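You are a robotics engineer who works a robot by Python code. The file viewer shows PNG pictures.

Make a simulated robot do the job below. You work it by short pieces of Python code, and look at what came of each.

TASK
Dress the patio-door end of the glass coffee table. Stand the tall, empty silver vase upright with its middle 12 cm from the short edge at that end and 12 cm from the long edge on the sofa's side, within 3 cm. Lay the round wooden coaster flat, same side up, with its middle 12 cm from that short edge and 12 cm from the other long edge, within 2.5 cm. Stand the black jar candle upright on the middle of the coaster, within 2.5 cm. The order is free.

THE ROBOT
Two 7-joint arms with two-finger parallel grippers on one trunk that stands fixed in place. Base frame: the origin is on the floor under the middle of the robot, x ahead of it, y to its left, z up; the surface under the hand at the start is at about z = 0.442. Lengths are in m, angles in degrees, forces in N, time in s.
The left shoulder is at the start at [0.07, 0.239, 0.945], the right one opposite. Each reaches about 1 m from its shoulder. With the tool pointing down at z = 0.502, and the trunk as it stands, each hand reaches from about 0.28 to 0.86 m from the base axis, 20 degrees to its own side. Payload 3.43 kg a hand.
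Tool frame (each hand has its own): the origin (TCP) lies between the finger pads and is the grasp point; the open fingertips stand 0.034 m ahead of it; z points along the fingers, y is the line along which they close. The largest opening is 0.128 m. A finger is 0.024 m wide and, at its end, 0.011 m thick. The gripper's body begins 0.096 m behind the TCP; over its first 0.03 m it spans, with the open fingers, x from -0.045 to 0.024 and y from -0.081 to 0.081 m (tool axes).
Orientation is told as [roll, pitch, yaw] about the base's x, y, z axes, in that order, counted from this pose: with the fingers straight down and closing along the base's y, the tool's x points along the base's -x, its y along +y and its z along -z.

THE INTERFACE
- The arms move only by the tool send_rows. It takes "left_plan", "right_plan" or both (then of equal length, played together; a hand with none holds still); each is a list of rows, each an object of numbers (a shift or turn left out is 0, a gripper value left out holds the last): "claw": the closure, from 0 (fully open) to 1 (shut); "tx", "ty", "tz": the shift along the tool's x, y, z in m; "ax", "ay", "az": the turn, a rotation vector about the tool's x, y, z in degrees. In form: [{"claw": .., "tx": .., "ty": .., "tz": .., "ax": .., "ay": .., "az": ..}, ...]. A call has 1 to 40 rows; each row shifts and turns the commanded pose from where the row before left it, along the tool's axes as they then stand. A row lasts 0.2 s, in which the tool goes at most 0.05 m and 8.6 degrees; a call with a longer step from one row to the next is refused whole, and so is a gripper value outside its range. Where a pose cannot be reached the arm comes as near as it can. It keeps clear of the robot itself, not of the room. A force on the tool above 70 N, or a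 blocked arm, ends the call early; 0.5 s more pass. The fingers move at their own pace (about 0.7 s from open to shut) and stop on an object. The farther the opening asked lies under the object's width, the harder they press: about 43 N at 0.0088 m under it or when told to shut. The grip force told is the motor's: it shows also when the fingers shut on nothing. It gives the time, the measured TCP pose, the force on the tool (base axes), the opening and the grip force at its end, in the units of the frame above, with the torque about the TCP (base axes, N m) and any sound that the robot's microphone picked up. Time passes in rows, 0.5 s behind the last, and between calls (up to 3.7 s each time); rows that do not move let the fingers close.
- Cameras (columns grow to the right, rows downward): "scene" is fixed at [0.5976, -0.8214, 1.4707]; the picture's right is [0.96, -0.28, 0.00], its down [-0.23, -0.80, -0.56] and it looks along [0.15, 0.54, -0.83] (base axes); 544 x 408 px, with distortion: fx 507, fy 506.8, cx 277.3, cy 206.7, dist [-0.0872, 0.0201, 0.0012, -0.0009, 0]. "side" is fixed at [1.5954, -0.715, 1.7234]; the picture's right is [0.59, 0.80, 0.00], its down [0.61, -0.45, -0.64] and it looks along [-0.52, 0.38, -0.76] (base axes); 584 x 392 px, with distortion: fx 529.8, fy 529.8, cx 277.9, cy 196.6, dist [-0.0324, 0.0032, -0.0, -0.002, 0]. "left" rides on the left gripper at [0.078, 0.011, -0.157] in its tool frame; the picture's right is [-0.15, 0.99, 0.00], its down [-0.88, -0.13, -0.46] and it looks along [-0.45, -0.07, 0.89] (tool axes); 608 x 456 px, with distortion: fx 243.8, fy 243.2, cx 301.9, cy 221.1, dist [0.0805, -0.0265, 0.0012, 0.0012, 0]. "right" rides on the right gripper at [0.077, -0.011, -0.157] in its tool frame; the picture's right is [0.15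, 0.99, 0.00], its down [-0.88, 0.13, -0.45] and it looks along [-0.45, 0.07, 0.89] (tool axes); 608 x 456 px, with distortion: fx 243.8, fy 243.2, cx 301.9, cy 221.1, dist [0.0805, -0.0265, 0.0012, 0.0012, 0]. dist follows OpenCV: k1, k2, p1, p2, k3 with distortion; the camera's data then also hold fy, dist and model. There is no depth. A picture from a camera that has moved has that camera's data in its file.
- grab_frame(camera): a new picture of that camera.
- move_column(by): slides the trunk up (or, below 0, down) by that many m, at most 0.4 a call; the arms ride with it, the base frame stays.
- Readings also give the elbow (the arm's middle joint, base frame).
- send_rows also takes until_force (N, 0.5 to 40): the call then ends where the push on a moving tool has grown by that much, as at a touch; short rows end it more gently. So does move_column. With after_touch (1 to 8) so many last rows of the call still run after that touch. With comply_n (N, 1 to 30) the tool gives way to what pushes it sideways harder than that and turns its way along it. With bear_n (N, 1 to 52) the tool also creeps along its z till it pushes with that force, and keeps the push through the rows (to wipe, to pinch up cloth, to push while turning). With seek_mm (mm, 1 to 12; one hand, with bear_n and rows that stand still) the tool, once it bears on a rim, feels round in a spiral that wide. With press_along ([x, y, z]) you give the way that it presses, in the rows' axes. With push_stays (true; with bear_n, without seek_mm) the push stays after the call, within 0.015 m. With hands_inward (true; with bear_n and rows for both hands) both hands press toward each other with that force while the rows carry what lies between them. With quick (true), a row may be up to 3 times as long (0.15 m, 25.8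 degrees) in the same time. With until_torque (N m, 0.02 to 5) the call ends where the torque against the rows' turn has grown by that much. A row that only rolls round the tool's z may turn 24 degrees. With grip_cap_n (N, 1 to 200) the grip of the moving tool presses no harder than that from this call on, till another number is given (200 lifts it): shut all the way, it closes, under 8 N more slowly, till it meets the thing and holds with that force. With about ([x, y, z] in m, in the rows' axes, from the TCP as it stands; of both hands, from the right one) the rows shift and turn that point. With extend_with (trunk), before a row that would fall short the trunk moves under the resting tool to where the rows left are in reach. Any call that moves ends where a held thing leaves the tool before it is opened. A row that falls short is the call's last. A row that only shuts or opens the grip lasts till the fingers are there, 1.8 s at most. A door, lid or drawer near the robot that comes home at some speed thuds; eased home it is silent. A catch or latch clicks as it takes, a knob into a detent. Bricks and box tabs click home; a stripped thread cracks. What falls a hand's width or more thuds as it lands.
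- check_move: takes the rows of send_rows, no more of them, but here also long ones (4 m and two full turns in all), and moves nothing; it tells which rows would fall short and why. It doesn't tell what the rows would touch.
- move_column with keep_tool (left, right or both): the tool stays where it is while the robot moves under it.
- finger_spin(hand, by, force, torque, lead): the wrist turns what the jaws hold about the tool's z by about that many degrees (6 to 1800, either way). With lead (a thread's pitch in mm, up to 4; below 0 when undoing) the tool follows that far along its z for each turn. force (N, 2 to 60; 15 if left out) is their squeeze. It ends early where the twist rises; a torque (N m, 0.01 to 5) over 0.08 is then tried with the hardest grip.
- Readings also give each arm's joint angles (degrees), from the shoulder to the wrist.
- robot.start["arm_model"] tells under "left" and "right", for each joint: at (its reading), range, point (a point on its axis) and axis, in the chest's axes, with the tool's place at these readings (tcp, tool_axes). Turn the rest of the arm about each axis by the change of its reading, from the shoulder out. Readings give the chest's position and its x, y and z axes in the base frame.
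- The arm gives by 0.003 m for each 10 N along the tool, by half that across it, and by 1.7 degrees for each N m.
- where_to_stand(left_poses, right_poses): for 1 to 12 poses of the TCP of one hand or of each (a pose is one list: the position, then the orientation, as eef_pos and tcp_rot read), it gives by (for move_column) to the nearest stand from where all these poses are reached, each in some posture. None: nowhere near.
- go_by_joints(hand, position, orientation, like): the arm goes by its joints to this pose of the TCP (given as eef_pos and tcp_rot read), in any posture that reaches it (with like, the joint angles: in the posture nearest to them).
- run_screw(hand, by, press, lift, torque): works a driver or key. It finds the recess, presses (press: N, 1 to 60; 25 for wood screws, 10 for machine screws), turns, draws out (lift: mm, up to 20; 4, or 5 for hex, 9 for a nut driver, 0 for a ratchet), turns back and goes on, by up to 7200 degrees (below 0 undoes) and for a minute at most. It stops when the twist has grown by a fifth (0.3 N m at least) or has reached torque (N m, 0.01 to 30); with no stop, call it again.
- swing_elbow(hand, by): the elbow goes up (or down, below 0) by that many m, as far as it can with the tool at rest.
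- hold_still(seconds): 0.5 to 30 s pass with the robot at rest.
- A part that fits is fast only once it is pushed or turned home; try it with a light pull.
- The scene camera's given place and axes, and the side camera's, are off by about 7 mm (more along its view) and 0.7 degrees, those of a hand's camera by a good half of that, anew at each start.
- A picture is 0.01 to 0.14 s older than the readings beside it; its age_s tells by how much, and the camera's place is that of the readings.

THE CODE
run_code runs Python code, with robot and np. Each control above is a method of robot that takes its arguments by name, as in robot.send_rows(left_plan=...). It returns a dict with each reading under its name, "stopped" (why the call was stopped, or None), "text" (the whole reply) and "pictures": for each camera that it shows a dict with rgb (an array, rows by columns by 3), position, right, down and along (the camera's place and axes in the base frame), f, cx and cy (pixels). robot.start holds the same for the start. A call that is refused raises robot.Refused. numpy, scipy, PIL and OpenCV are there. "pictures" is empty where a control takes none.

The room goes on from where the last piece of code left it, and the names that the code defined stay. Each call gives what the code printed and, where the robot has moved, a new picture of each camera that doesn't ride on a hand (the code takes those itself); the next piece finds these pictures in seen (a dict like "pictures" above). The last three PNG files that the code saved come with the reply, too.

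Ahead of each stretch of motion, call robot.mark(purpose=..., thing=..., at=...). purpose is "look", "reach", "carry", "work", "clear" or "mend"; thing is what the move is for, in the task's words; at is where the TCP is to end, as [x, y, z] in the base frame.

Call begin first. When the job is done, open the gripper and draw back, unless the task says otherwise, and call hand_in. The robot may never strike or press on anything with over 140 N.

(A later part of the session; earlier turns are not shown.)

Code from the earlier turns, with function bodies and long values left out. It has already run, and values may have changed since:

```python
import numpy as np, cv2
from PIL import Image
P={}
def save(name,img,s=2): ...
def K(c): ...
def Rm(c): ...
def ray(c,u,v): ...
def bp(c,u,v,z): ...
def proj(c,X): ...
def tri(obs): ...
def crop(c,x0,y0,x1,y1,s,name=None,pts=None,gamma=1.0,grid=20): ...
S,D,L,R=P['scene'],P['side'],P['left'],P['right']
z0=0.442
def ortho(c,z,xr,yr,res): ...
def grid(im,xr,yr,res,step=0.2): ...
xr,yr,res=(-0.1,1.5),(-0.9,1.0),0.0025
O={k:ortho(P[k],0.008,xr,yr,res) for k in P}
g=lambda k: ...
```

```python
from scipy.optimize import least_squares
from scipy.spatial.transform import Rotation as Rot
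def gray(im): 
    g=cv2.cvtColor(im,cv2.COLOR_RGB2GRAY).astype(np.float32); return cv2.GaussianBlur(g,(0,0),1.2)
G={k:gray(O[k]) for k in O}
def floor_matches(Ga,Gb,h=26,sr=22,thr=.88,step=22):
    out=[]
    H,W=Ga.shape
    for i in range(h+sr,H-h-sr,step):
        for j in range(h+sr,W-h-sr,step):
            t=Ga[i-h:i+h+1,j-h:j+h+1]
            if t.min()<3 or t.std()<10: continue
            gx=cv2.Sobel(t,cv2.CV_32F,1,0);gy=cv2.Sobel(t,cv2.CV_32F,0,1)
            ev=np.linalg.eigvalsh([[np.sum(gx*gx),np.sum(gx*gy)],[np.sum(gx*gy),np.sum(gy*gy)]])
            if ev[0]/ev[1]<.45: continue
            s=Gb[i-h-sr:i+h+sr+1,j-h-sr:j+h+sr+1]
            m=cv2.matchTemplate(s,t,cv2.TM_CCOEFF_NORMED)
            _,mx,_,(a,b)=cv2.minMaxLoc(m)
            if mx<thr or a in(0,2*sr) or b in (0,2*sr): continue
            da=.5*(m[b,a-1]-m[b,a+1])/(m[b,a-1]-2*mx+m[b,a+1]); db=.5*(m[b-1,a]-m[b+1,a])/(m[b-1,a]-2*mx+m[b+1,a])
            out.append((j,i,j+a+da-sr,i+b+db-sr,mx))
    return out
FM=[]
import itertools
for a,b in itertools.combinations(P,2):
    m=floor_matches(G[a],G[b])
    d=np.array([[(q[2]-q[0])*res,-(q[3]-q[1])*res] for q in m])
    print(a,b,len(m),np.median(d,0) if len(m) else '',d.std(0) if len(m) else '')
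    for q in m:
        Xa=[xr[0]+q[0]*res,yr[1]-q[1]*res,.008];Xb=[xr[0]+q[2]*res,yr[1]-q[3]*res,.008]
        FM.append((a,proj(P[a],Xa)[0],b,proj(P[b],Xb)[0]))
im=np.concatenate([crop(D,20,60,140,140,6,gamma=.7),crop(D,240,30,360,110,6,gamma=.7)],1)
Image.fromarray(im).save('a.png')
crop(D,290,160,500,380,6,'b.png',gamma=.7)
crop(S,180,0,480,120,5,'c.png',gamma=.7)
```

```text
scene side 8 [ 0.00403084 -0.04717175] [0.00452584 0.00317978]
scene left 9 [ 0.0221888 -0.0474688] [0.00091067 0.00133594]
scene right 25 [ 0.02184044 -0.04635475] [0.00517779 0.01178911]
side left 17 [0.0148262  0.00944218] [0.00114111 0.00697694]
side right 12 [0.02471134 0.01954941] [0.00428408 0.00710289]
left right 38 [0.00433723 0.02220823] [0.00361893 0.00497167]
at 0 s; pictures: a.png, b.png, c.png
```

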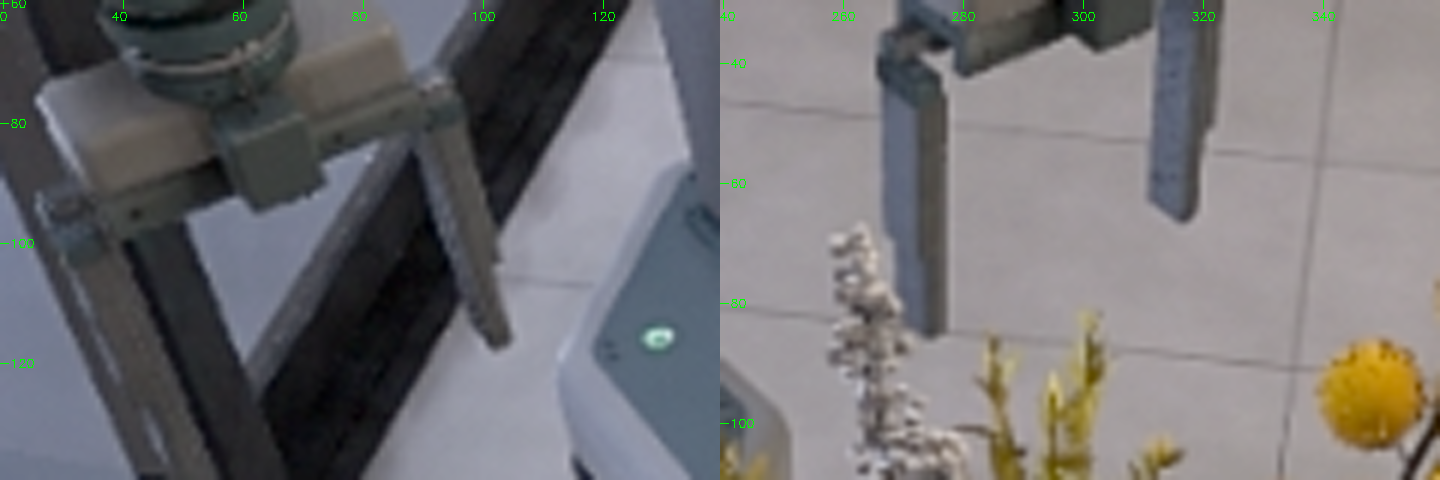

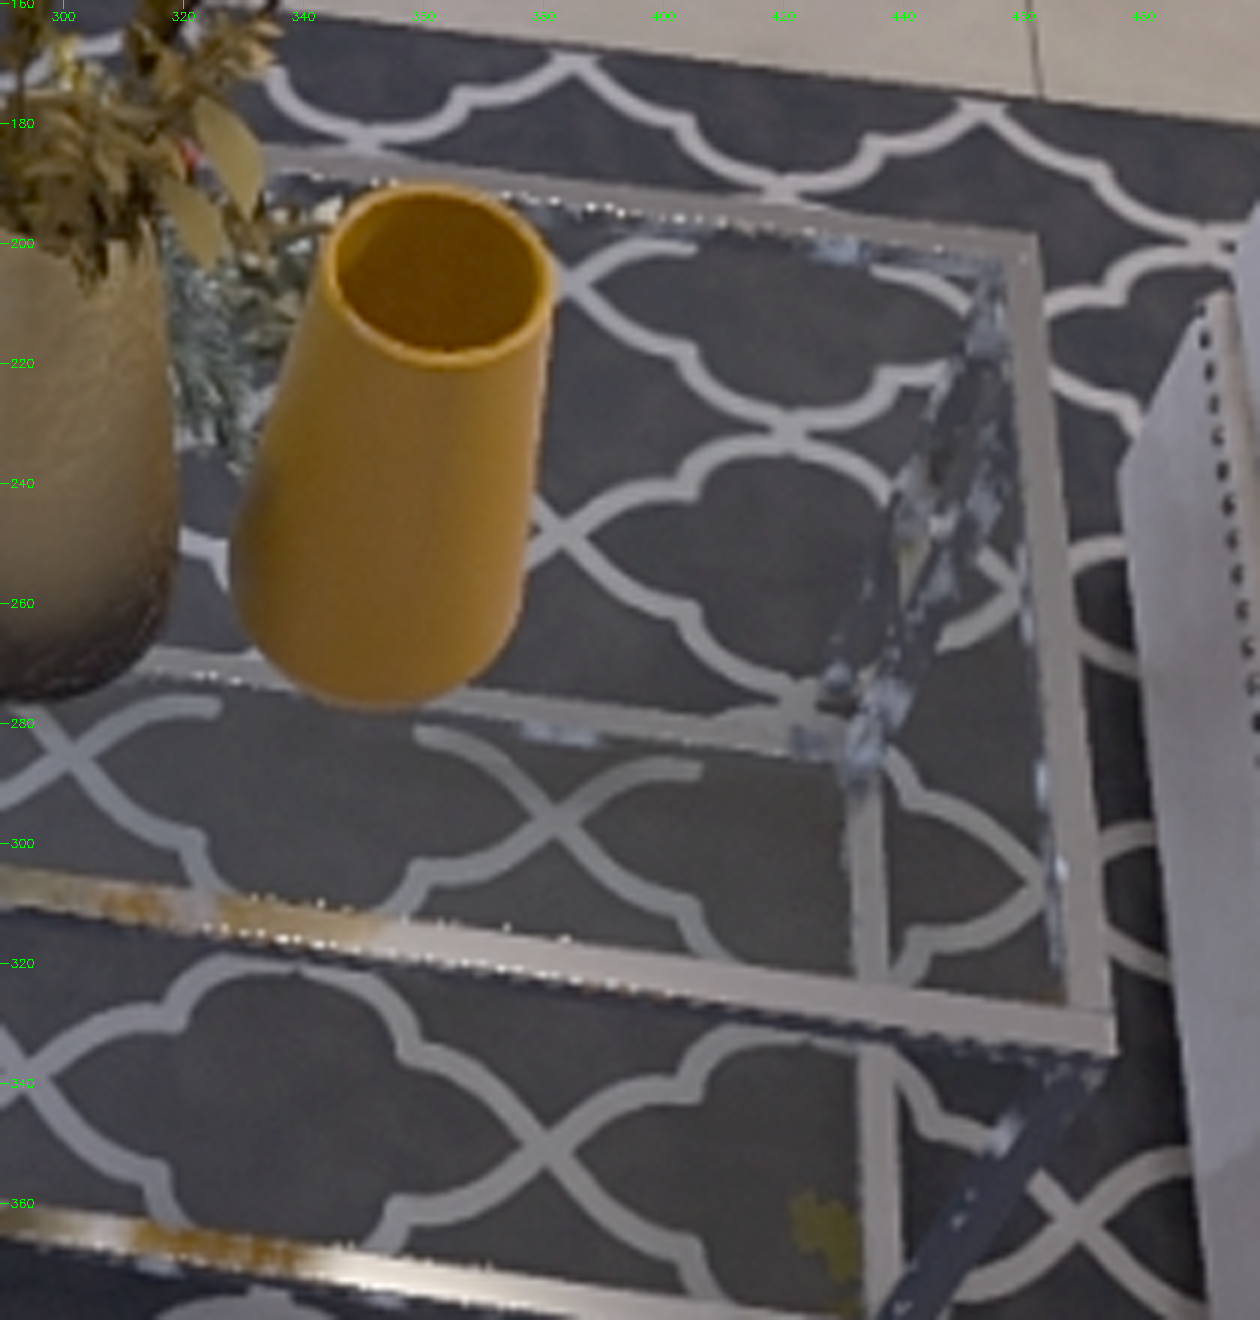

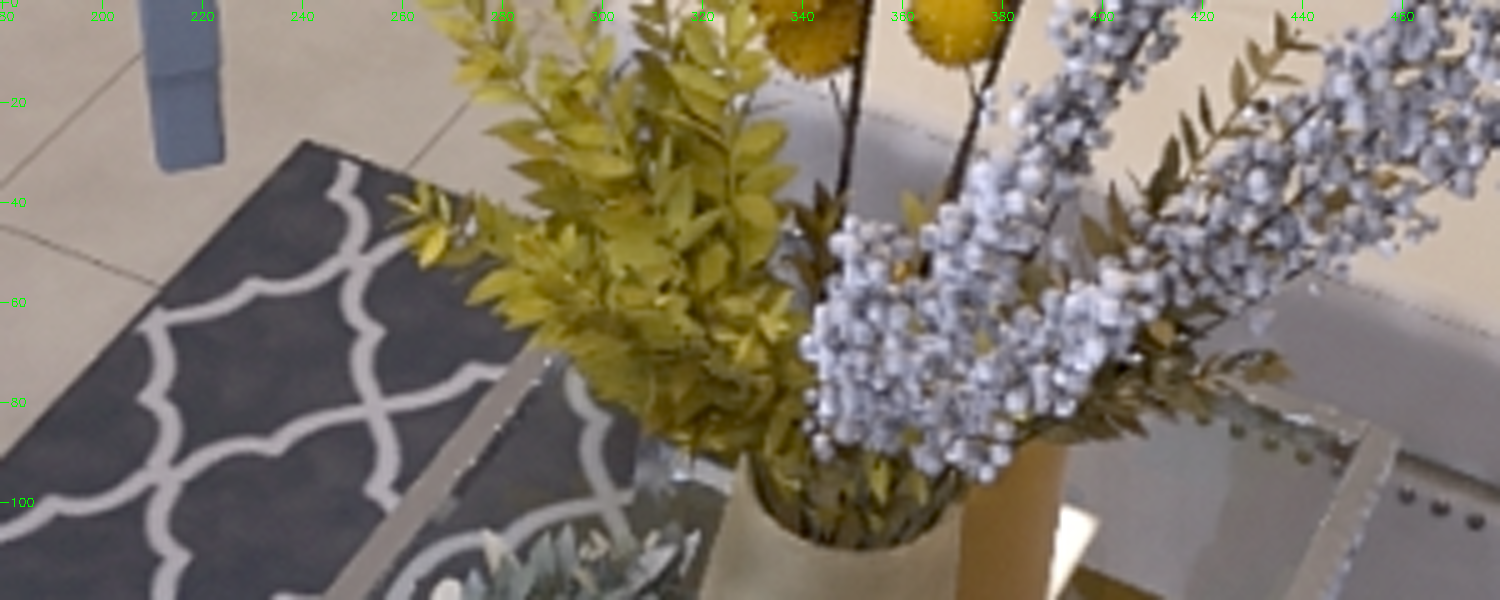

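```python
R0=np.diag([-1.,1,-1])
def toolR(rot): return Rot.from_euler('xyz',rot,degrees=True).as_matrix()@R0
st=robot.start
def tp(h,p,r=st): return np.array(r[h+'_eef_pos'])+toolR(r[h+'_tcp_rot'])@np.array(p)
def corr(c,d):
    # d: rotvec (cam axes, rad), shift (cam axes)
    M=Rm(c); U,_,Vt=np.linalg.svd(M); M=U@Vt
    M2=M@Rot.from_rotvec(d[:3]).as_matrix()
    o=dict(c); o['right'],o['down'],o['along']=M2.T; o['position']=np.array(c['position'])+M@d[3:]
    return o
for h in ['left','right']:
    pts=[tp(h,[sx*.012,sy*y,.034]) for sx in(1,-1) for sy in (1,-1) for y in (.064,.075)]
    print(h,proj(P[h],pts).round(1).tolist())
im=np.concatenate([np.concatenate([crop(L,180,170,250,240,8,gamma=.7,grid=10),crop(L,360,160,430,230,8,gamma=.7,grid=10)],1),
 np.concatenate([crop(R,180,160,250,230,8,gamma=.7,grid=10),crop(R,360,180,430,250,8,gamma=.7,grid=10)],1)],0)
Image.fromarray(im).save('a.png')
```

```text
left [[379.6, 177.3], [393.9, 175.2], [224.6, 199.0], [211.7, 200.7], [379.6, 204.6], [393.1, 202.8], [232.6, 224.1], [220.3, 225.7]]
right [[379.8, 198.3], [392.8, 200.1], [224.0, 175.9], [209.7, 173.7], [371.6, 223.6], [383.9, 225.3], [223.9, 203.4], [210.5, 201.5]]
at 0 s; pictures: a.png
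```

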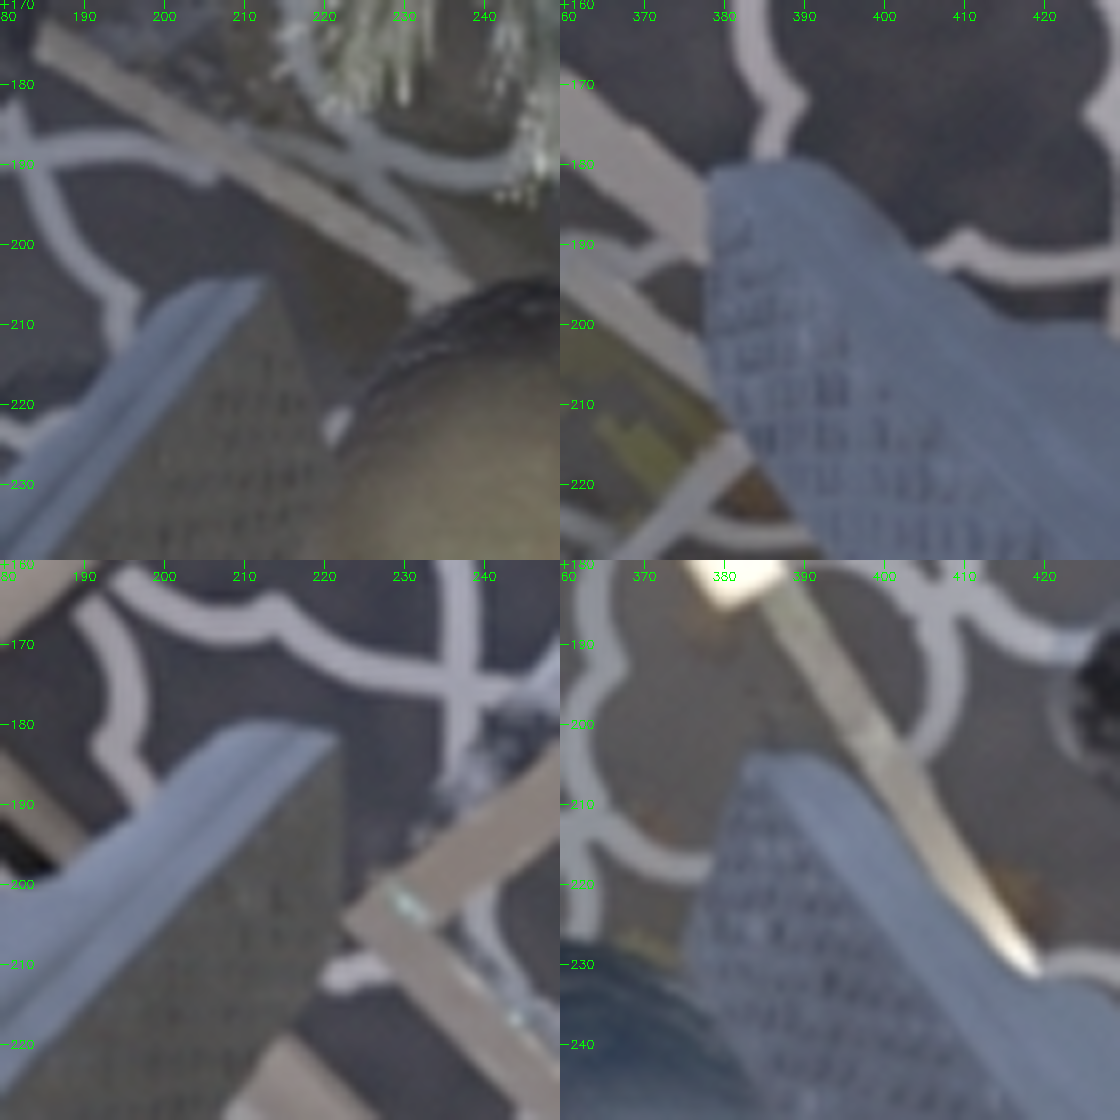

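```python
cams=['scene','side','left','right']
PT={'coaster':[('left',243.6,125.8),('side',254.8,190),('scene',223.8,189.0),('right',454.5,246)],
 'wick':[('left',164,55.3),('right',468.5,211.5),('scene',168.5,208.2),('side',208,156)],
 'vtop':[('scene',271.3,136.5),('side',179.3,124.8)],
 'berry':[('left',323.5,162.5),('scene',248.5,127.2)],
 'rugc':[('scene',240.7,27.5),('left',566,144.6)]}
CO={'A':[('right',405.5,61.3),('side',133.9,161.1)],'B':[('right',222.5,204.5),('side',81.1,281.5)],'C':[('side',462,198.5)],'D':[('side',475.5,334.5),('scene',459.5,87)]}
KN=[('side',tp('left',[0,-.0695,.034]),273.5,83.8),('side',tp('left',[0,.0695,.034]),315,64.5),('scene',tp('left',[0,-.074,.034]),217.8,32.7),('side',tp('right',[0,.0695,.034]),101.7,115.5)]
FT=[('left',1,-1,212.5,204),('left',-1,-1,221.5,227),('left',1,1,378,181),('left',-1,1,377.5,204.5),('right',1,-1,222,181.5),('right',-1,-1,222.5,205),('right',1,1,383,203.5),('right',-1,1,375,226.5)]
names=list(PT)
X0=np.concatenate([tri([(P[c],u,v) for c,u,v in PT[n]])[0] for n in names])
def corners(t):
    A=np.array([t[0],t[1],t[2]]); e1=np.array([np.cos(t[3]),np.sin(t[3]),0]); e2=np.array([e1[1],-e1[0],0])
    return {'A':A,'B':A+e2*t[5],'C':A+e1*t[4],'D':A+e1*t[4]+e2*t[5]}
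def bpv(c,uv,z):
    p=cv2.undistortPointsIter(np.array(uv,float).reshape(-1,1,2),K(c),np.array(c['dist']),None,None,(3,100,1e-9))[:,0]
    d=np.c_[p,np.ones(len(p))]@Rm(c).T; o=np.array(c['position']); return o+d*((z-o[2])/d[:,2])[:,None]
grp={}
for a,ua,b,ub in FM: grp.setdefault((a,b),[]).append((ua,ub))
def resid(x,verbose=False):
    C={k:corr(P[k],x[6*i:6*i+6]) for i,k in enumerate(cams)}
    t=x[24:30]; zr=x[30]; ft=x[31:34]; X=x[34:].reshape(-1,3); r=[]
    for i,k in enumerate(cams):
        s=1 if i<2 else .6
        r+=list(x[6*i:6*i+3]/(np.radians(.5)*s))+list(x[6*i+3:6*i+6]/(np.array([.005,.005,.008])*s))
    r+=[(zr-.008)/.005,(t[2]-.443)/.004,(ft[0]-.011)/.002,(ft[1]-.064)/.001,(ft[2]-.032)/.004]
    for (a,b),l in grp.items():
        e=(bpv(C[a],[q[0] for q in l],zr)-bpv(C[b],[q[1] for q in l],zr))[:,:2]
        r+=list(e.ravel()/.003)
        if verbose: print(a,b,e.mean(0).round(4),e.std(0).round(4))
    for n,Xn in zip(names,X):
        for c,u,v in PT[n]:
            e=proj(C[c],Xn)[0]-[u,v]; r+=list(e/.7)
            if verbose: print(n,c,e.round(1))
    cs=corners(t)
    for n in CO:
        for c,u,v in CO[n]:
            e=proj(C[c],cs[n])[0]-[u,v]; r+=list(e/1.)
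            if verbose: print(n,c,e.round(1))
    for c,Xn,u,v in KN:
        e=proj(C[c],Xn)[0]-[u,v]; r+=list(e/1.)
        if verbose: print('kn',c,e.round(1))
    for c,sx,sy,u,v in FT:
        e=proj(C[c],tp(c,[sx*ft[0],sy*ft[1],ft[2]]))[0]-[u,v]; r+=list(e/1.)
        if verbose: print('ft',c,e.round(1))
    return np.array(r)
x0=np.r_[np.zeros(24),.33,-.36,.443,np.radians(45),1.08,.47,.008,.011,.064,.032,X0]
sol=least_squares(resid,x0,loss='soft_l1',x_scale=0.01)
x=sol.x; resid(x,True)
CD={k:x[6*i:6*i+6] for i,k in enumerate(cams)}
for k in cams: print(k,np.degrees(CD[k][:3]).round(2),CD[k][3:].round(4))
print(x[24:34].round(4),np.degrees(x[27])); print(corners(x[24:30]))
for n,Xn in zip(names,x[34:].reshape(-1,3)): print(n,Xn.round(4))
C={k:corr(P[k],CD[k]) for k in cams}
```

```text
scene side [-0.0003  0.    ] [0.0007 0.0007]
scene left [-0.0001  0.    ] [0.0004 0.0008]
scene right [-0.      0.0001] [0.0009 0.0012]
side left [0.0001 0.    ] [0.0006 0.0006]
side right [-0.0003  0.0001] [0.0004 0.0004]
left right [ 0.0004 -0.0003] [0.0027 0.0026]
coaster left [ 0.3 -0.1]
coaster side [ 0.  -0.2]
coaster scene [-0.8  0.3]
coaster right [-0.5  1. ]
wick left [-0.2 -0.1]
wick right [-0.2 -0.2]
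wick scene [ 0.2 -0.4]
wick side [0.5 0.2]
vtop scene [-0.  -0.1]
vtop side [-0.1  0.1]
berry left [-0. -0.]
berry scene [ 0. -0.]
rugc scene [-0.3  0.2]
rugc left [0.1 0.4]
A right [-0.4  0. ]
A side [ 0.7 -0.8]
B right [-0.   0.2]
B side [-0.3 -0.3]
C side [-0.1 -0.1]
D side [-0.   0.5]
D scene [-0.4 -0.3]
kn side [-0.3  0. ]
kn side [0.1 0.1]
kn scene [0.2 0.6]
kn side [0.1 0.4]
ft left [0.7 0.1]
ft left [-0.5 -0.2]
ft left [-0.2 -0.4]
ft left [0.3 0.9]
ft right [ 0.2 -0.1]
ft right [-0.2  0.5]
ft right [-0.3 -0. ]
ft right [ 0.5 -0.8]
scene [-0.67  0.87 -0.42] [0.0013 0.0029 0.0228]
side [ 0.02  0.63 -0.3 ] [ 0.0015  0.0033 -0.0036]
left [0.04 0.51 0.28] [ 0.0034 -0.0013  0.0083]
right [ 0.2  -0.08  0.29] [-0.0005 -0.001   0.0023]
[ 0.3294 -0.352   0.4417  0.7864  1.0796  0.4736  0.0111  0.0103  0.0643
  0.0301] 45.055757160180065
{'A': array([ 0.32937755, -0.35204675,  0.4417358 ]), 'B': array([ 0.66460622, -0.6866236 ,  0.4417358 ]), 'C': array([1.0920538 , 0.41211535, 0.4417358 ]), 'D': array([1.42728247, 0.07753849, 0.4417358 ])}
coaster [ 0.6879 -0.1109  0.4617]
wick [ 0.5587 -0.1923  0.5543]
vtop [ 0.7375 -0.3466  0.8962]
berry [0.7941 0.0579 0.4694]
rugc [0.9951 1.0443 0.0193]
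at 0 s; pictures: none, as the robot has not moved
```

```python
cs=corners(x[24:30]); e1=(cs['C']-cs['A']);e1/=np.linalg.norm(e1); e2=(cs['B']-cs['A']);e2/=np.linalg.norm(e2)
Tc=cs['A']+.12*e1+.12*e2; Tv=cs['B']+.12*e1-.12*e2
print(Tc,Tv)
def circ(cx,cy,z,r,n=60): 
    a=np.linspace(0,2*np.pi,n,endpoint=False); return np.c_[cx+r*np.cos(a),cy+r*np.sin(a),np.full(n,z)]
def sil(c,u,v,ax):
    d=ray(c,u,v);o=c['position']; t=((ax-o[:2])@d[:2])/(d[:2]@d[:2]); p=o+t*d
    return round(p[2],3),round(np.linalg.norm(p[:2]-ax),4)
ax=np.array([.7375,-.3466])
for X,Y in [(783,230),(760,310),(735,440),(712,600),(685,750),(670,890),(690,1020),(1047,225),(1063,320),(1088,450),(1110,580),(1128,740),(1138,900),(1120,1020)]:
    print('scene',sil(C['scene'],120+X/6-.5,100+Y/6-.5,ax))
for X,Y in [(537,140),(532,300),(531,450),(540,590),(560,670),(665,130),(720,240),(775,400),(812,530),(822,620),(815,700)]:
    print('side',sil(C['side'],60+X/5-.5,100+Y/5-.5,ax))
# rims
def fitcirc(obs,x0):
    def f(p):
        r=[]
        for c,u,v in obs:
            q=proj(c,circ(*p,n=720)); r.append(np.min(np.linalg.norm(q-[u,v],axis=1))**1)
        return r
    def f2(p): return [(np.linalg.norm(bp(c,u,v,p[2])[:2]-p[:2])-p[3]) for c,u,v in obs]
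    s=least_squares(f2,x0); return s.x.round(4),np.abs(s.fun).max().round(4)
sc=lambda X,Y:(C['scene'],120+X/6-.5,100+Y/6-.5)
lf=lambda X,Y:(C['left'],X/3.5-.5,Y/3.5-.5)
rt=lambda X,Y:(C['right'],200+X/4-.5,30+Y/4-.5)
sd=lambda X,Y:(C['side'],60+X/5-.5,100+Y/5-.5)
print('candle rim',fitcirc([sc(156,620),sc(290,508),sc(404,600),sc(270,712),sc(190,545),lf(441,140),lf(510,63),lf(642,210),lf(575,297),lf(480,245),rt(1218,725),rt(1150,662),rt(1013,780),rt(1090,832)],[.56,-.19,.57,.04]))
print('coaster',fitcirc([sc(508,545),sc(635,443),sc(620,635),sc(545,475),lf(777,430),lf(845,363),lf(932,450),lf(863,521),sd(901,455),sd(975,395),sd(1051,448)],[.69,-.11,.46,.04]))
print('coaster bottom',sc(620,660)[1:],[np.linalg.norm(bp(*sc(625,660),z)[:2]-[.6879,-.1109]).round(4) for z in (.44,.442,.445,.45)])
print('candle bottom',[np.linalg.norm(bp(*sc(335,877),z)[:2]-[.5587,-.1923]).round(4) for z in (.44,.442,.445,.45)])
print('vase bottom',[np.linalg.norm(bp(*sc(905,1208),z)[:2]-ax).round(4) for z in (.44,.442,.445,.45)])
```

```text
[ 0.4990831 -0.3518816  0.4417358] [ 0.66444107 -0.51691805  0.4417358 ]
scene (np.float64(0.895), np.float64(0.0307))
scene (np.float64(0.866), np.float64(0.0372))
scene (np.float64(0.814), np.float64(0.0455))
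scene (np.float64(0.742), np.float64(0.055))
scene (np.float64(0.666), np.float64(0.0669))
scene (np.float64(0.583), np.float64(0.0766))
scene (np.float64(0.488), np.float64(0.0753))
scene (np.float64(0.898), np.float64(0.0327))
scene (np.float64(0.863), np.float64(0.0383))
scene (np.float64(0.812), np.float64(0.0474))
scene (np.float64(0.755), np.float64(0.0568))
scene (np.float64(0.674), np.float64(0.0673))
scene (np.float64(0.579), np.float64(0.0771))
scene (np.float64(0.492), np.float64(0.077))
side (np.float64(0.895), np.float64(0.0287))
side (np.float64(0.795), np.float64(0.0459))
side (np.float64(0.69), np.float64(0.0624))
side (np.float64(0.578), np.float64(0.0744))
side (np.float64(0.504), np.float64(0.074))
side (np.float64(0.889), np.float64(0.0297))
side (np.float64(0.815), np.float64(0.0481))
side (np.float64(0.697), np.float64(0.0654))
side (np.float64(0.589), np.float64(0.0771))
side (np.float64(0.507), np.float64(0.0772))
side (np.float64(0.429), np.float64(0.0679))
candle rim (array([ 0.558 , -0.1926,  0.5817,  0.042 ]), np.float64(0.0013))
coaster (array([ 0.6898, -0.112 ,  0.4635,  0.0473]), np.float64(0.0024))
coaster bottom (222.83333333333331, 209.5) [np.float64(0.0435), np.float64(0.0448), np.float64(0.0467), np.float64(0.05)]
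candle bottom [np.float64(0.0281), np.float64(0.0292), np.float64(0.0308), np.float64(0.0336)]
vase bottom [np.float64(0.0615), np.float64(0.0624), np.float64(0.0636), np.float64(0.0657)]
at 0 s; pictures: none, as the robot has not moved
```

```python
xr2,yr2,res2=(0.3,1.05),(-0.72,0.15),0.001
ims=[]
for k in ['left','right']:
    im=grid(((ortho(C[k],0.45,xr2,yr2,res2)/255.)**.7*255).astype(np.uint8),xr2,yr2,res2,.1)
    for p,r in [(Tc,.046),(Tv,.077),([.689,-.111],.046),([.558,-.1926],.042),(ax,.077)]:
        cv2.circle(im,(int((p[0]-xr2[0])/res2),int((yr2[1]-p[1])/res2)),int(r/res2),(255,0,0),1)
    ims.append(im)
Image.fromarray(np.concatenate(ims,1)).save('a.png')
print('flower vase top',tri([(C['scene'],350,97),(C['side'],299,193)]))
# foliage: tips
for n,(u,v) in {'lav left':(176,92),'lav mid':(262,70),'leaf left':(238,102),'leaf a':(286,87),'leaf b':(302,83),'leaf c':(315,106)}.items():
    print(n,[(z,bp(C['side'],u,v,z)[:2].round(2).tolist(),proj(C['scene'],bp(C['side'],u,v,z))[0].round().tolist()) for z in (.8,.9,1.,1.1)])
print('leaf tip scene',[(z,bp(C['scene'],258,40,z)[:2].round(2).tolist(),proj(C['side'],bp(C['scene'],258,40,z))[0].round().tolist()) for z in (.7,.75,.8,.85,.9,1.)])
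pts=np.r_[circ(.558,-.1926,.5817,.042),circ(.558,-.1926,.452,.04),circ(.689,-.111,.462,.046),circ(.689,-.111,.442,.046)]
Image.fromarray(np.concatenate([crop(C['scene'],130,160,260,260,6,pts=proj(C['scene'],pts),gamma=.7),crop(C['right'],400,160,530,260,6,pts=proj(C['right'],pts),gamma=.7)],1)).save('b.png')
```

```text
flower vase top (array([ 0.95611329, -0.15700503,  0.73536932]), [array([0.7, 1.5]), array([ 0.6, -1.1])])
lav left [(0.8, [0.52, -0.24], [124.0, 157.0]), (0.9, [0.63, -0.3], [193.0, 124.0]), (1.0, [0.75, -0.35], [282.0, 81.0]), (1.1, [0.87, -0.4], [398.0, 26.0])]
lav mid [(0.8, [0.57, 0.0], [139.0, 55.0]), (0.9, [0.68, -0.07], [198.0, 26.0]), (1.0, [0.79, -0.15], [273.0, -10.0]), (1.1, [0.91, -0.23], [372.0, -56.0])]
leaf left [(0.8, [0.65, -0.13], [192.0, 94.0]), (0.9, [0.75, -0.19], [255.0, 64.0]), (1.0, [0.86, -0.26], [335.0, 26.0]), (1.1, [0.96, -0.32], [439.0, -22.0])]
leaf a [(0.8, [0.67, 0.01], [190.0, 42.0]), (0.9, [0.77, -0.07], [248.0, 15.0]), (1.0, [0.87, -0.15], [321.0, -20.0]), (1.1, [0.97, -0.22], [417.0, -63.0])]
leaf b [(0.8, [0.69, 0.06], [192.0, 27.0]), (0.9, [0.79, -0.02], [248.0, 0.0]), (1.0, [0.88, -0.11], [319.0, -33.0]), (1.1, [0.98, -0.19], [412.0, -76.0])]
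leaf c [(0.8, [0.78, 0.03], [243.0, 29.0]), (0.9, [0.87, -0.05], [299.0, 2.0]), (1.0, [0.96, -0.13], [370.0, -31.0]), (1.1, [1.05, -0.21], [461.0, -72.0])]
leaf tip scene [(0.7, [0.84, 0.11], [346.0, 132.0]), (0.75, [0.82, 0.05], [328.0, 125.0]), (0.8, [0.8, -0.02], [308.0, 116.0]), (0.85, [0.79, -0.08], [286.0, 107.0]), (0.9, [0.77, -0.14], [262.0, 98.0]), (1.0, [0.74, -0.26], [208.0, 76.0])]
at 0 s; pictures: a.png, b.png
```

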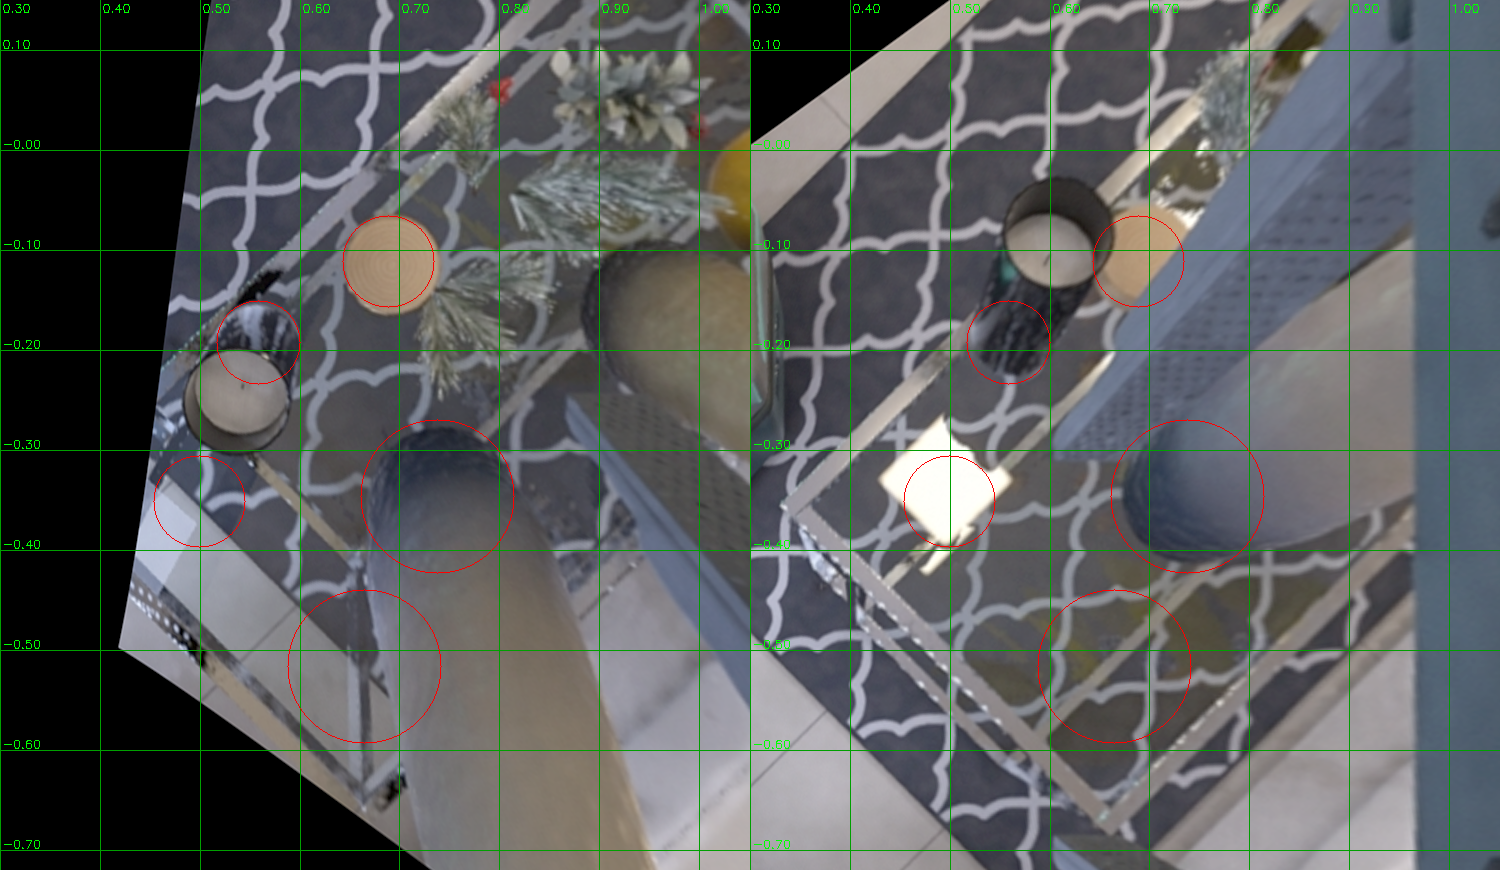

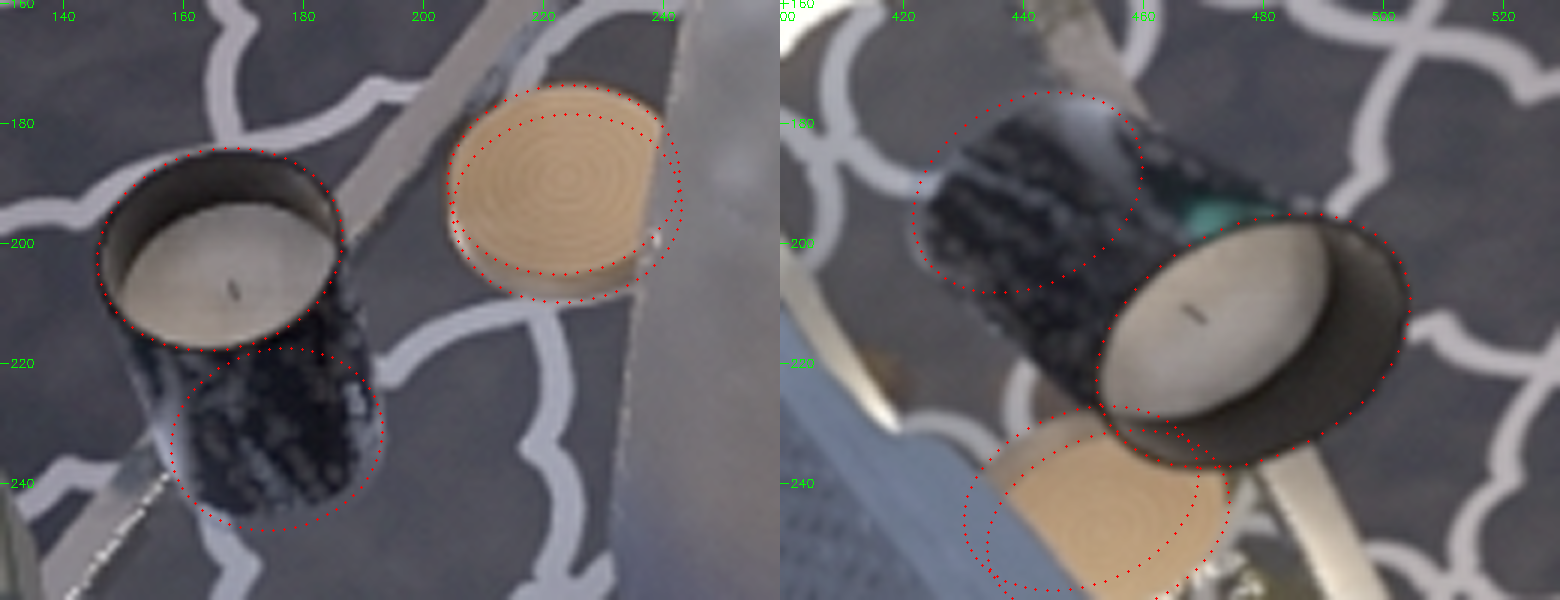

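```python
from scipy.interpolate import CubicSpline, PchipInterpolator
from scipy.spatial.transform import Slerp
last=dict(robot.start)
def cur(h='right'): return np.array(last[h+'_eef_pos'],float),np.array(last[h+'_tcp_rot'],float)
def path(way,p0=None,r0=None,v=0.04,w=7.,claw=None,nmin=3,h='right'):
    """way: list of (pos,rot). smooth spline, eased ends."""
    if p0 is None: p0,r0=cur(h)
    Q=np.array([np.r_[p0,r0]]+[np.r_[p,r] for p,r in way],float)
    seg=np.array([max(np.linalg.norm(Q[i+1,:3]-Q[i,:3])/v,Rot.from_matrix(toolR(Q[i,3:]).T@toolR(Q[i+1,3:])).magnitude()*57.3/w,1e-3) for i in range(len(Q)-1)])
    s=np.r_[0,np.cumsum(seg)]; f=PchipInterpolator(s,Q)
    n=max(nmin,int(np.ceil(s[-1]))+2)
    while True:
        wt=np.ones(n); wt[0]=wt[-1]=.35
        if n>4: wt[1]=wt[-2]=.75
        u=np.r_[0,np.cumsum(wt)]/wt.sum()*s[-1]; q=f(u); rows=[]; ok=True
        for i in range(n):
            Ra,Rb=toolR(q[i,3:]),toolR(q[i+1,3:]); t=Ra.T@(q[i+1,:3]-q[i,:3]); a=Rot.from_matrix(Ra.T@Rb).as_rotvec(degrees=True)
            if np.linalg.norm(t)>.049 or np.linalg.norm(a)>8.4: ok=False
            rows.append(dict(zip(['tx','ty','tz','ax','ay','az'],map(float,np.r_[t,a]))))
        if ok: break
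        n+=1
    if claw is not None: rows[0]['claw']=claw
    return rows,q
def show(r,h='right'):
    global last
    last=r
    print('t',r['time'],'stopped',r['stopped'],*[(k,r[h+'_'+k]) for k in ['eef_pos','tcp_rot','contact_force','moment','gripper_width','grasp_force','joint angles','elbow']],sep='\n  ')
    ex=[l for l in r['text'].split('\n') if not l.startswith(('left_','right_','chest','trunk','time'))]
    print(ex)
def hd(y): return np.array([np.cos(np.radians(y)),np.sin(np.radians(y)),0])
Gv=np.array([ax[0],ax[1],.835]); rv=[0,-50,15]; rv2=[0,-50,-20]
pre=Gv-hd(15)*.115+[0,0,.03]
Pv=np.array([Tv[0],Tv[1],.835])
rows1,q1=path([(pre,rv)])
rows2,q2=path([(Gv,rv),(Gv+[0,0,.03],rv),(Pv+[0,0,.03],rv2),(Pv,rv2),(Pv-hd(-20)*.12+[0,0,.02],rv2)],pre,rv,v=.05,w=8)
print(len(rows1),len(rows2))
print(robot.check_move(right_plan=rows1+rows2)['text'])
print(robot.where_to_stand(right_poses=[[*Gv,*rv],[*Pv,*rv2],[.689,-.111,.479,0,0,-15],[Tc[0],Tc[1],.479,0,0,-30],[.558,-.193,.55,0,0,-30],[Tc[0],Tc[1],.7,0,0,-30]])['text'])
```

```text
10 17
every row is in reach
by: -0.1
at 0 s; pictures: scene, side
```

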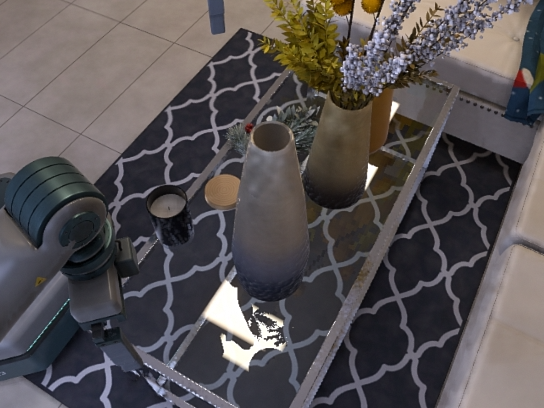

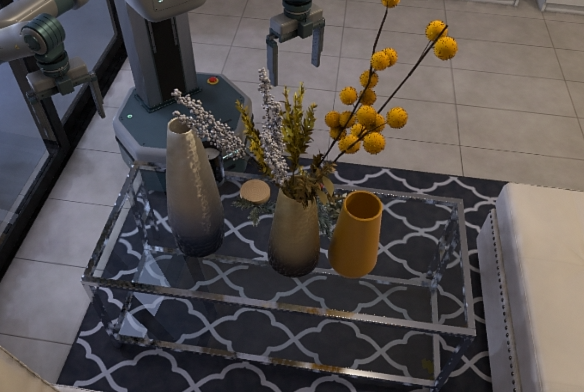

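```python
for p in [[*Gv,*rv],[*Pv,*rv2],[.689,-.111,.479,0,0,-15],[Tc[0],Tc[1],.479,0,0,-30],[.558,-.193,.55,0,0,-30],[Tc[0],Tc[1],.7,0,0,-30]]:
    print(np.round(p,3),robot.where_to_stand(right_poses=[list(map(float,p))])['text'])
def longrows(way,p0=None,r0=None):
    if p0 is None: p0,r0=cur()
    rows=[]
    for p,r in way:
        Ra,Rb=toolR(r0),toolR(r); t=Ra.T@(np.array(p)-p0); a=Rot.from_matrix(Ra.T@Rb).as_rotvec(degrees=True)
        rows.append(dict(zip(['tx','ty','tz','ax','ay','az'],map(float,np.r_[t,a])))); p0,r0=np.array(p),r
    return rows
way=[(pre,rv),(Gv,rv),(Pv,rv2),(Pv-hd(-20)*.12+[0,0,.02],rv2),([.6,-.25,.72],[0,-10,-15]),([.689,-.111,.58],[0,0,-15]),([.689,-.111,.479],[0,0,-15]),([.66,-.2,.6],[0,0,-15]),([.5,-.352,.479],[0,0,-30]),([.558,-.193,.68],[0,0,-30]),([.558,-.193,.55],[0,0,-30]),([.5,-.352,.57],[0,0,-30]),([.45,-.352,.75],[0,0,-30])]
r=robot.check_move(right_plan=longrows(way)); print(r)
```

```text
[  0.738  -0.347   0.835   0.    -50.     15.   ] by: 0.0
[  0.664  -0.517   0.835   0.    -50.    -20.   ] by: 0.0
[  0.689  -0.111   0.479   0.      0.    -15.   ] by: -0.2
[  0.499  -0.352   0.479   0.      0.    -30.   ] by: 0.0
[  0.558  -0.193   0.55    0.      0.    -30.   ] by: 0.0
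[  0.499  -0.352   0.7     0.      0.    -30.   ] by: 0.0
{'stopped': None, 'text': 'every row is in reach', 'every row is in reach': '', 'pictures': {}}
at 0 s; pictures: scene, side
```

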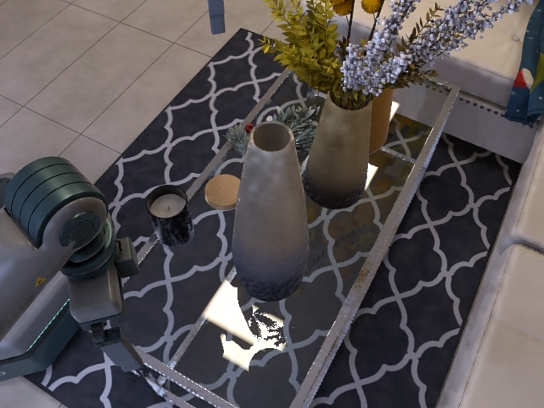

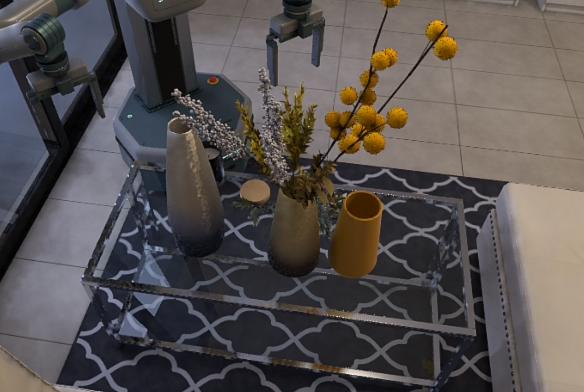

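```python
for p in [[.689,-.111,.479,0,0,0],[.689,-.111,.479,0,0,15],[.689,-.111,.479,0,0,-30],[.689,-.111,.5,0,0,-15],[.66,-.111,.479,0,0,-15],[.689,-.111,.479,0,-8,-15]]:
    print(np.round(p,3),robot.where_to_stand(right_poses=[list(map(float,p))])['text'])
robot.mark(purpose='reach',thing='silver vase',at=[float(v) for v in Gv])
r=robot.send_rows(right_plan=rows1); show(r)
def cam(k): return corr(robot.grab_frame(camera=k)['pictures'][k],CD[k])
prof=[(.896,.031),(.864,.038),(.813,.0465),(.748,.056),(.67,.066),(.58,.076),(.5,.075),(.445,.06)]
def vasepts(a,dz=0): return np.concatenate([circ(a[0],a[1],z+dz,rr,40) for z,rr in prof])
c=cam('right'); crop(c,0,0,608,456,2,'a.png',pts=proj(c,vasepts(ax)),gamma=.75,grid=40)
```

```text
[ 0.689 -0.111  0.479  0.     0.     0.   ] by: -0.2
[ 0.689 -0.111  0.479  0.     0.    15.   ] by: -0.2
[  0.689  -0.111   0.479   0.      0.    -30.   ] by: -0.2
[  0.689  -0.111   0.5     0.      0.    -15.   ] by: -0.2
[  0.66   -0.111   0.479   0.      0.    -15.   ] by: -0.1
[  0.689  -0.111   0.479   0.     -8.    -15.   ] by: -0.1
t
  3.3
  stopped
  None
  ('eef_pos', [0.6268, -0.3763, 0.8634])
  ('tcp_rot', [-0.4, -49.7, 15.3])
  ('contact_force', [0.0, -0.6, 0.0])
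  ('moment', [0.01, -0.03, -0.01])
  ('gripper_width', 0.1281)
  ('grasp_force', 0.0)
  ('joint angles', [63.1, 69.1, -46.7, 120.0, 65.1, -68.4, 32.8])
  ('elbow', [0.237, -0.6299, 0.8859])
["right joints allow a turn about the tool's z of: [160.0, -210.0]"]
at 3 s; pictures: scene, side, a.png
```

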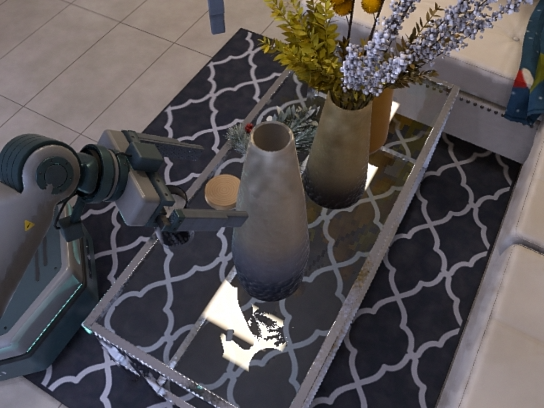

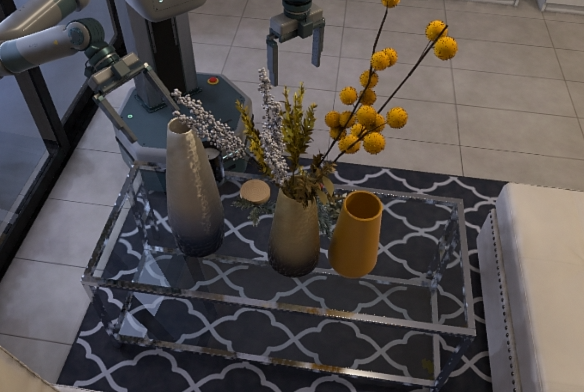

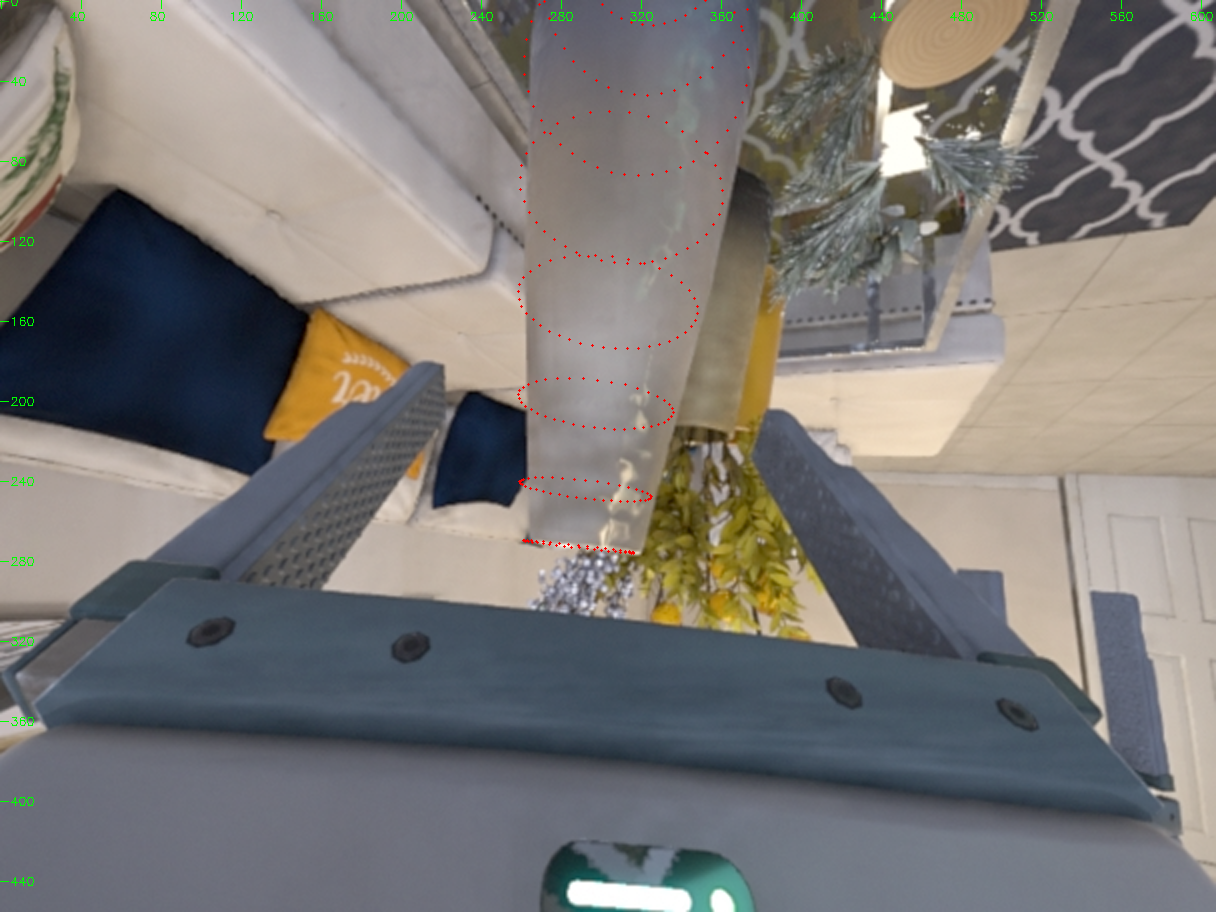

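```python
ax2=ax+.0035*np.array([-np.sin(np.radians(15)),np.cos(np.radians(15))])
Gv=np.array([ax2[0],ax2[1],.835])
rows,q=path([(Gv,rv)],v=.03)
r=robot.send_rows(right_plan=rows+[{},{'claw':1.0}]); show(r)
c=cam('right'); crop(c,0,0,608,456,2,'a.png',pts=proj(c,vasepts(ax2)),gamma=.75,grid=40)
```

```text
t
  6.1
  stopped
  None
  ('eef_pos', [0.7364, -0.3425, 0.836])
  ('tcp_rot', [0.3, -50.2, 14.8])
  ('contact_force', [1.0, -3.4, -0.4])
  ('moment', [-0.03, 0.03, 0.02])
  ('gripper_width', 0.0873)
  ('grasp_force', 43.4)
  ('joint angles', [65.4, 54.2, -49.9, 102.5, 58.7, -67.4, 26.6])
  ('elbow', [0.3205, -0.5719, 0.8511])
["right joints allow a turn about the tool's z of: [240.0, -210.0]"]
at 6 s; pictures: scene, side, a.png
```

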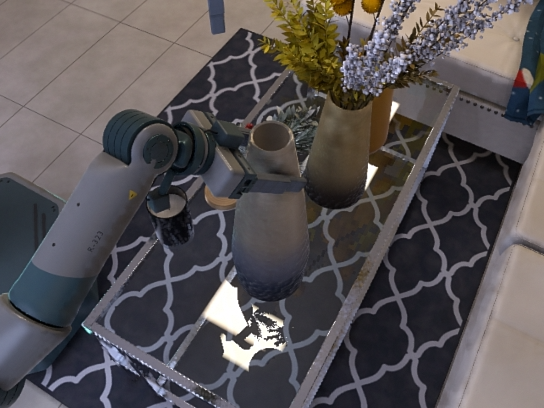

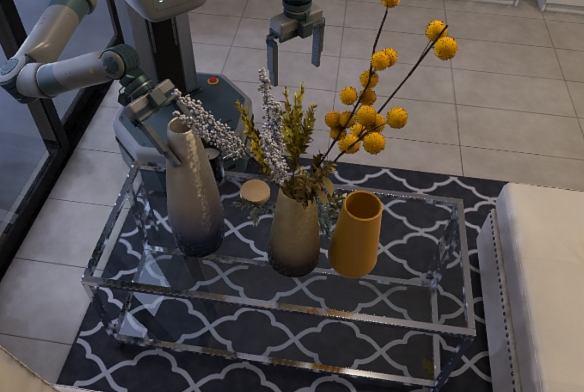

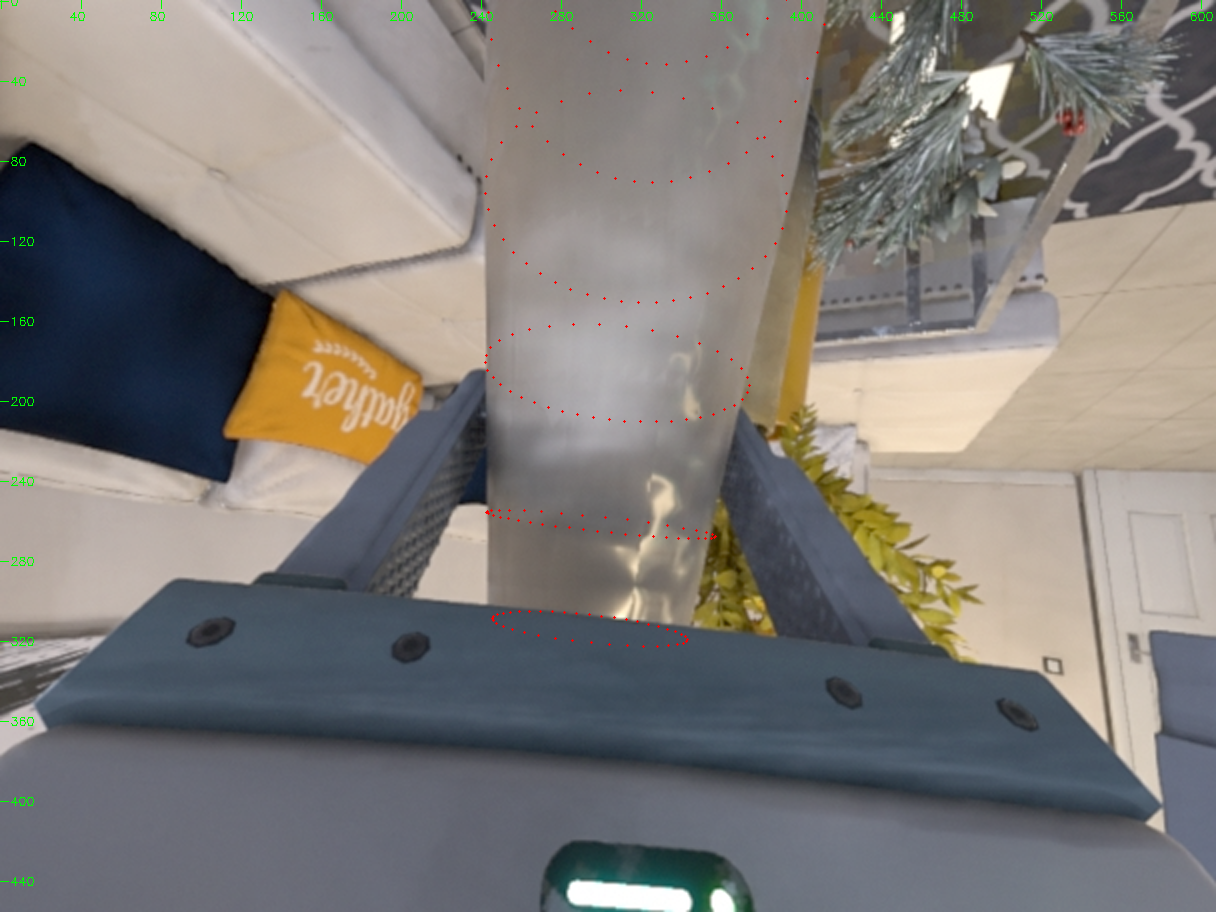

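```python
Pv=np.array([Tv[0],Tv[1],.835])
robot.mark(purpose='carry',thing='silver vase',at=[float(v) for v in Pv])
rows,q=path([(Gv+[-.002,-.004,.035],rv)],Gv,rv,v=.015)
r=robot.send_rows(right_plan=rows); show(r)
c=cam('right'); p,_=cur()
crop(c,0,0,608,456,2,'a.png',pts=proj(c,vasepts(p,p[2]-.836)),gamma=.75,grid=40)
```

```text
t
  8.4
  stopped
  None
  ('eef_pos', [0.7344, -0.345, 0.8706])
  ('tcp_rot', [0.4, -50.2, 14.8])
  ('contact_force', [-0.4, 2.3, 1.7])
  ('moment', [-0.1, -0.07, -0.04])
  ('gripper_width', 0.0765)
  ('grasp_force', 43.6)
  ('joint angles', [69.7, 54.4, -50.2, 102.2, 61.6, -70.0, 26.2])
  ('elbow', [0.3267, -0.5728, 0.871])
["right joints allow a turn about the tool's z of: [190.0, -210.0]"]
at 8 s; pictures: scene, side, a.png
```

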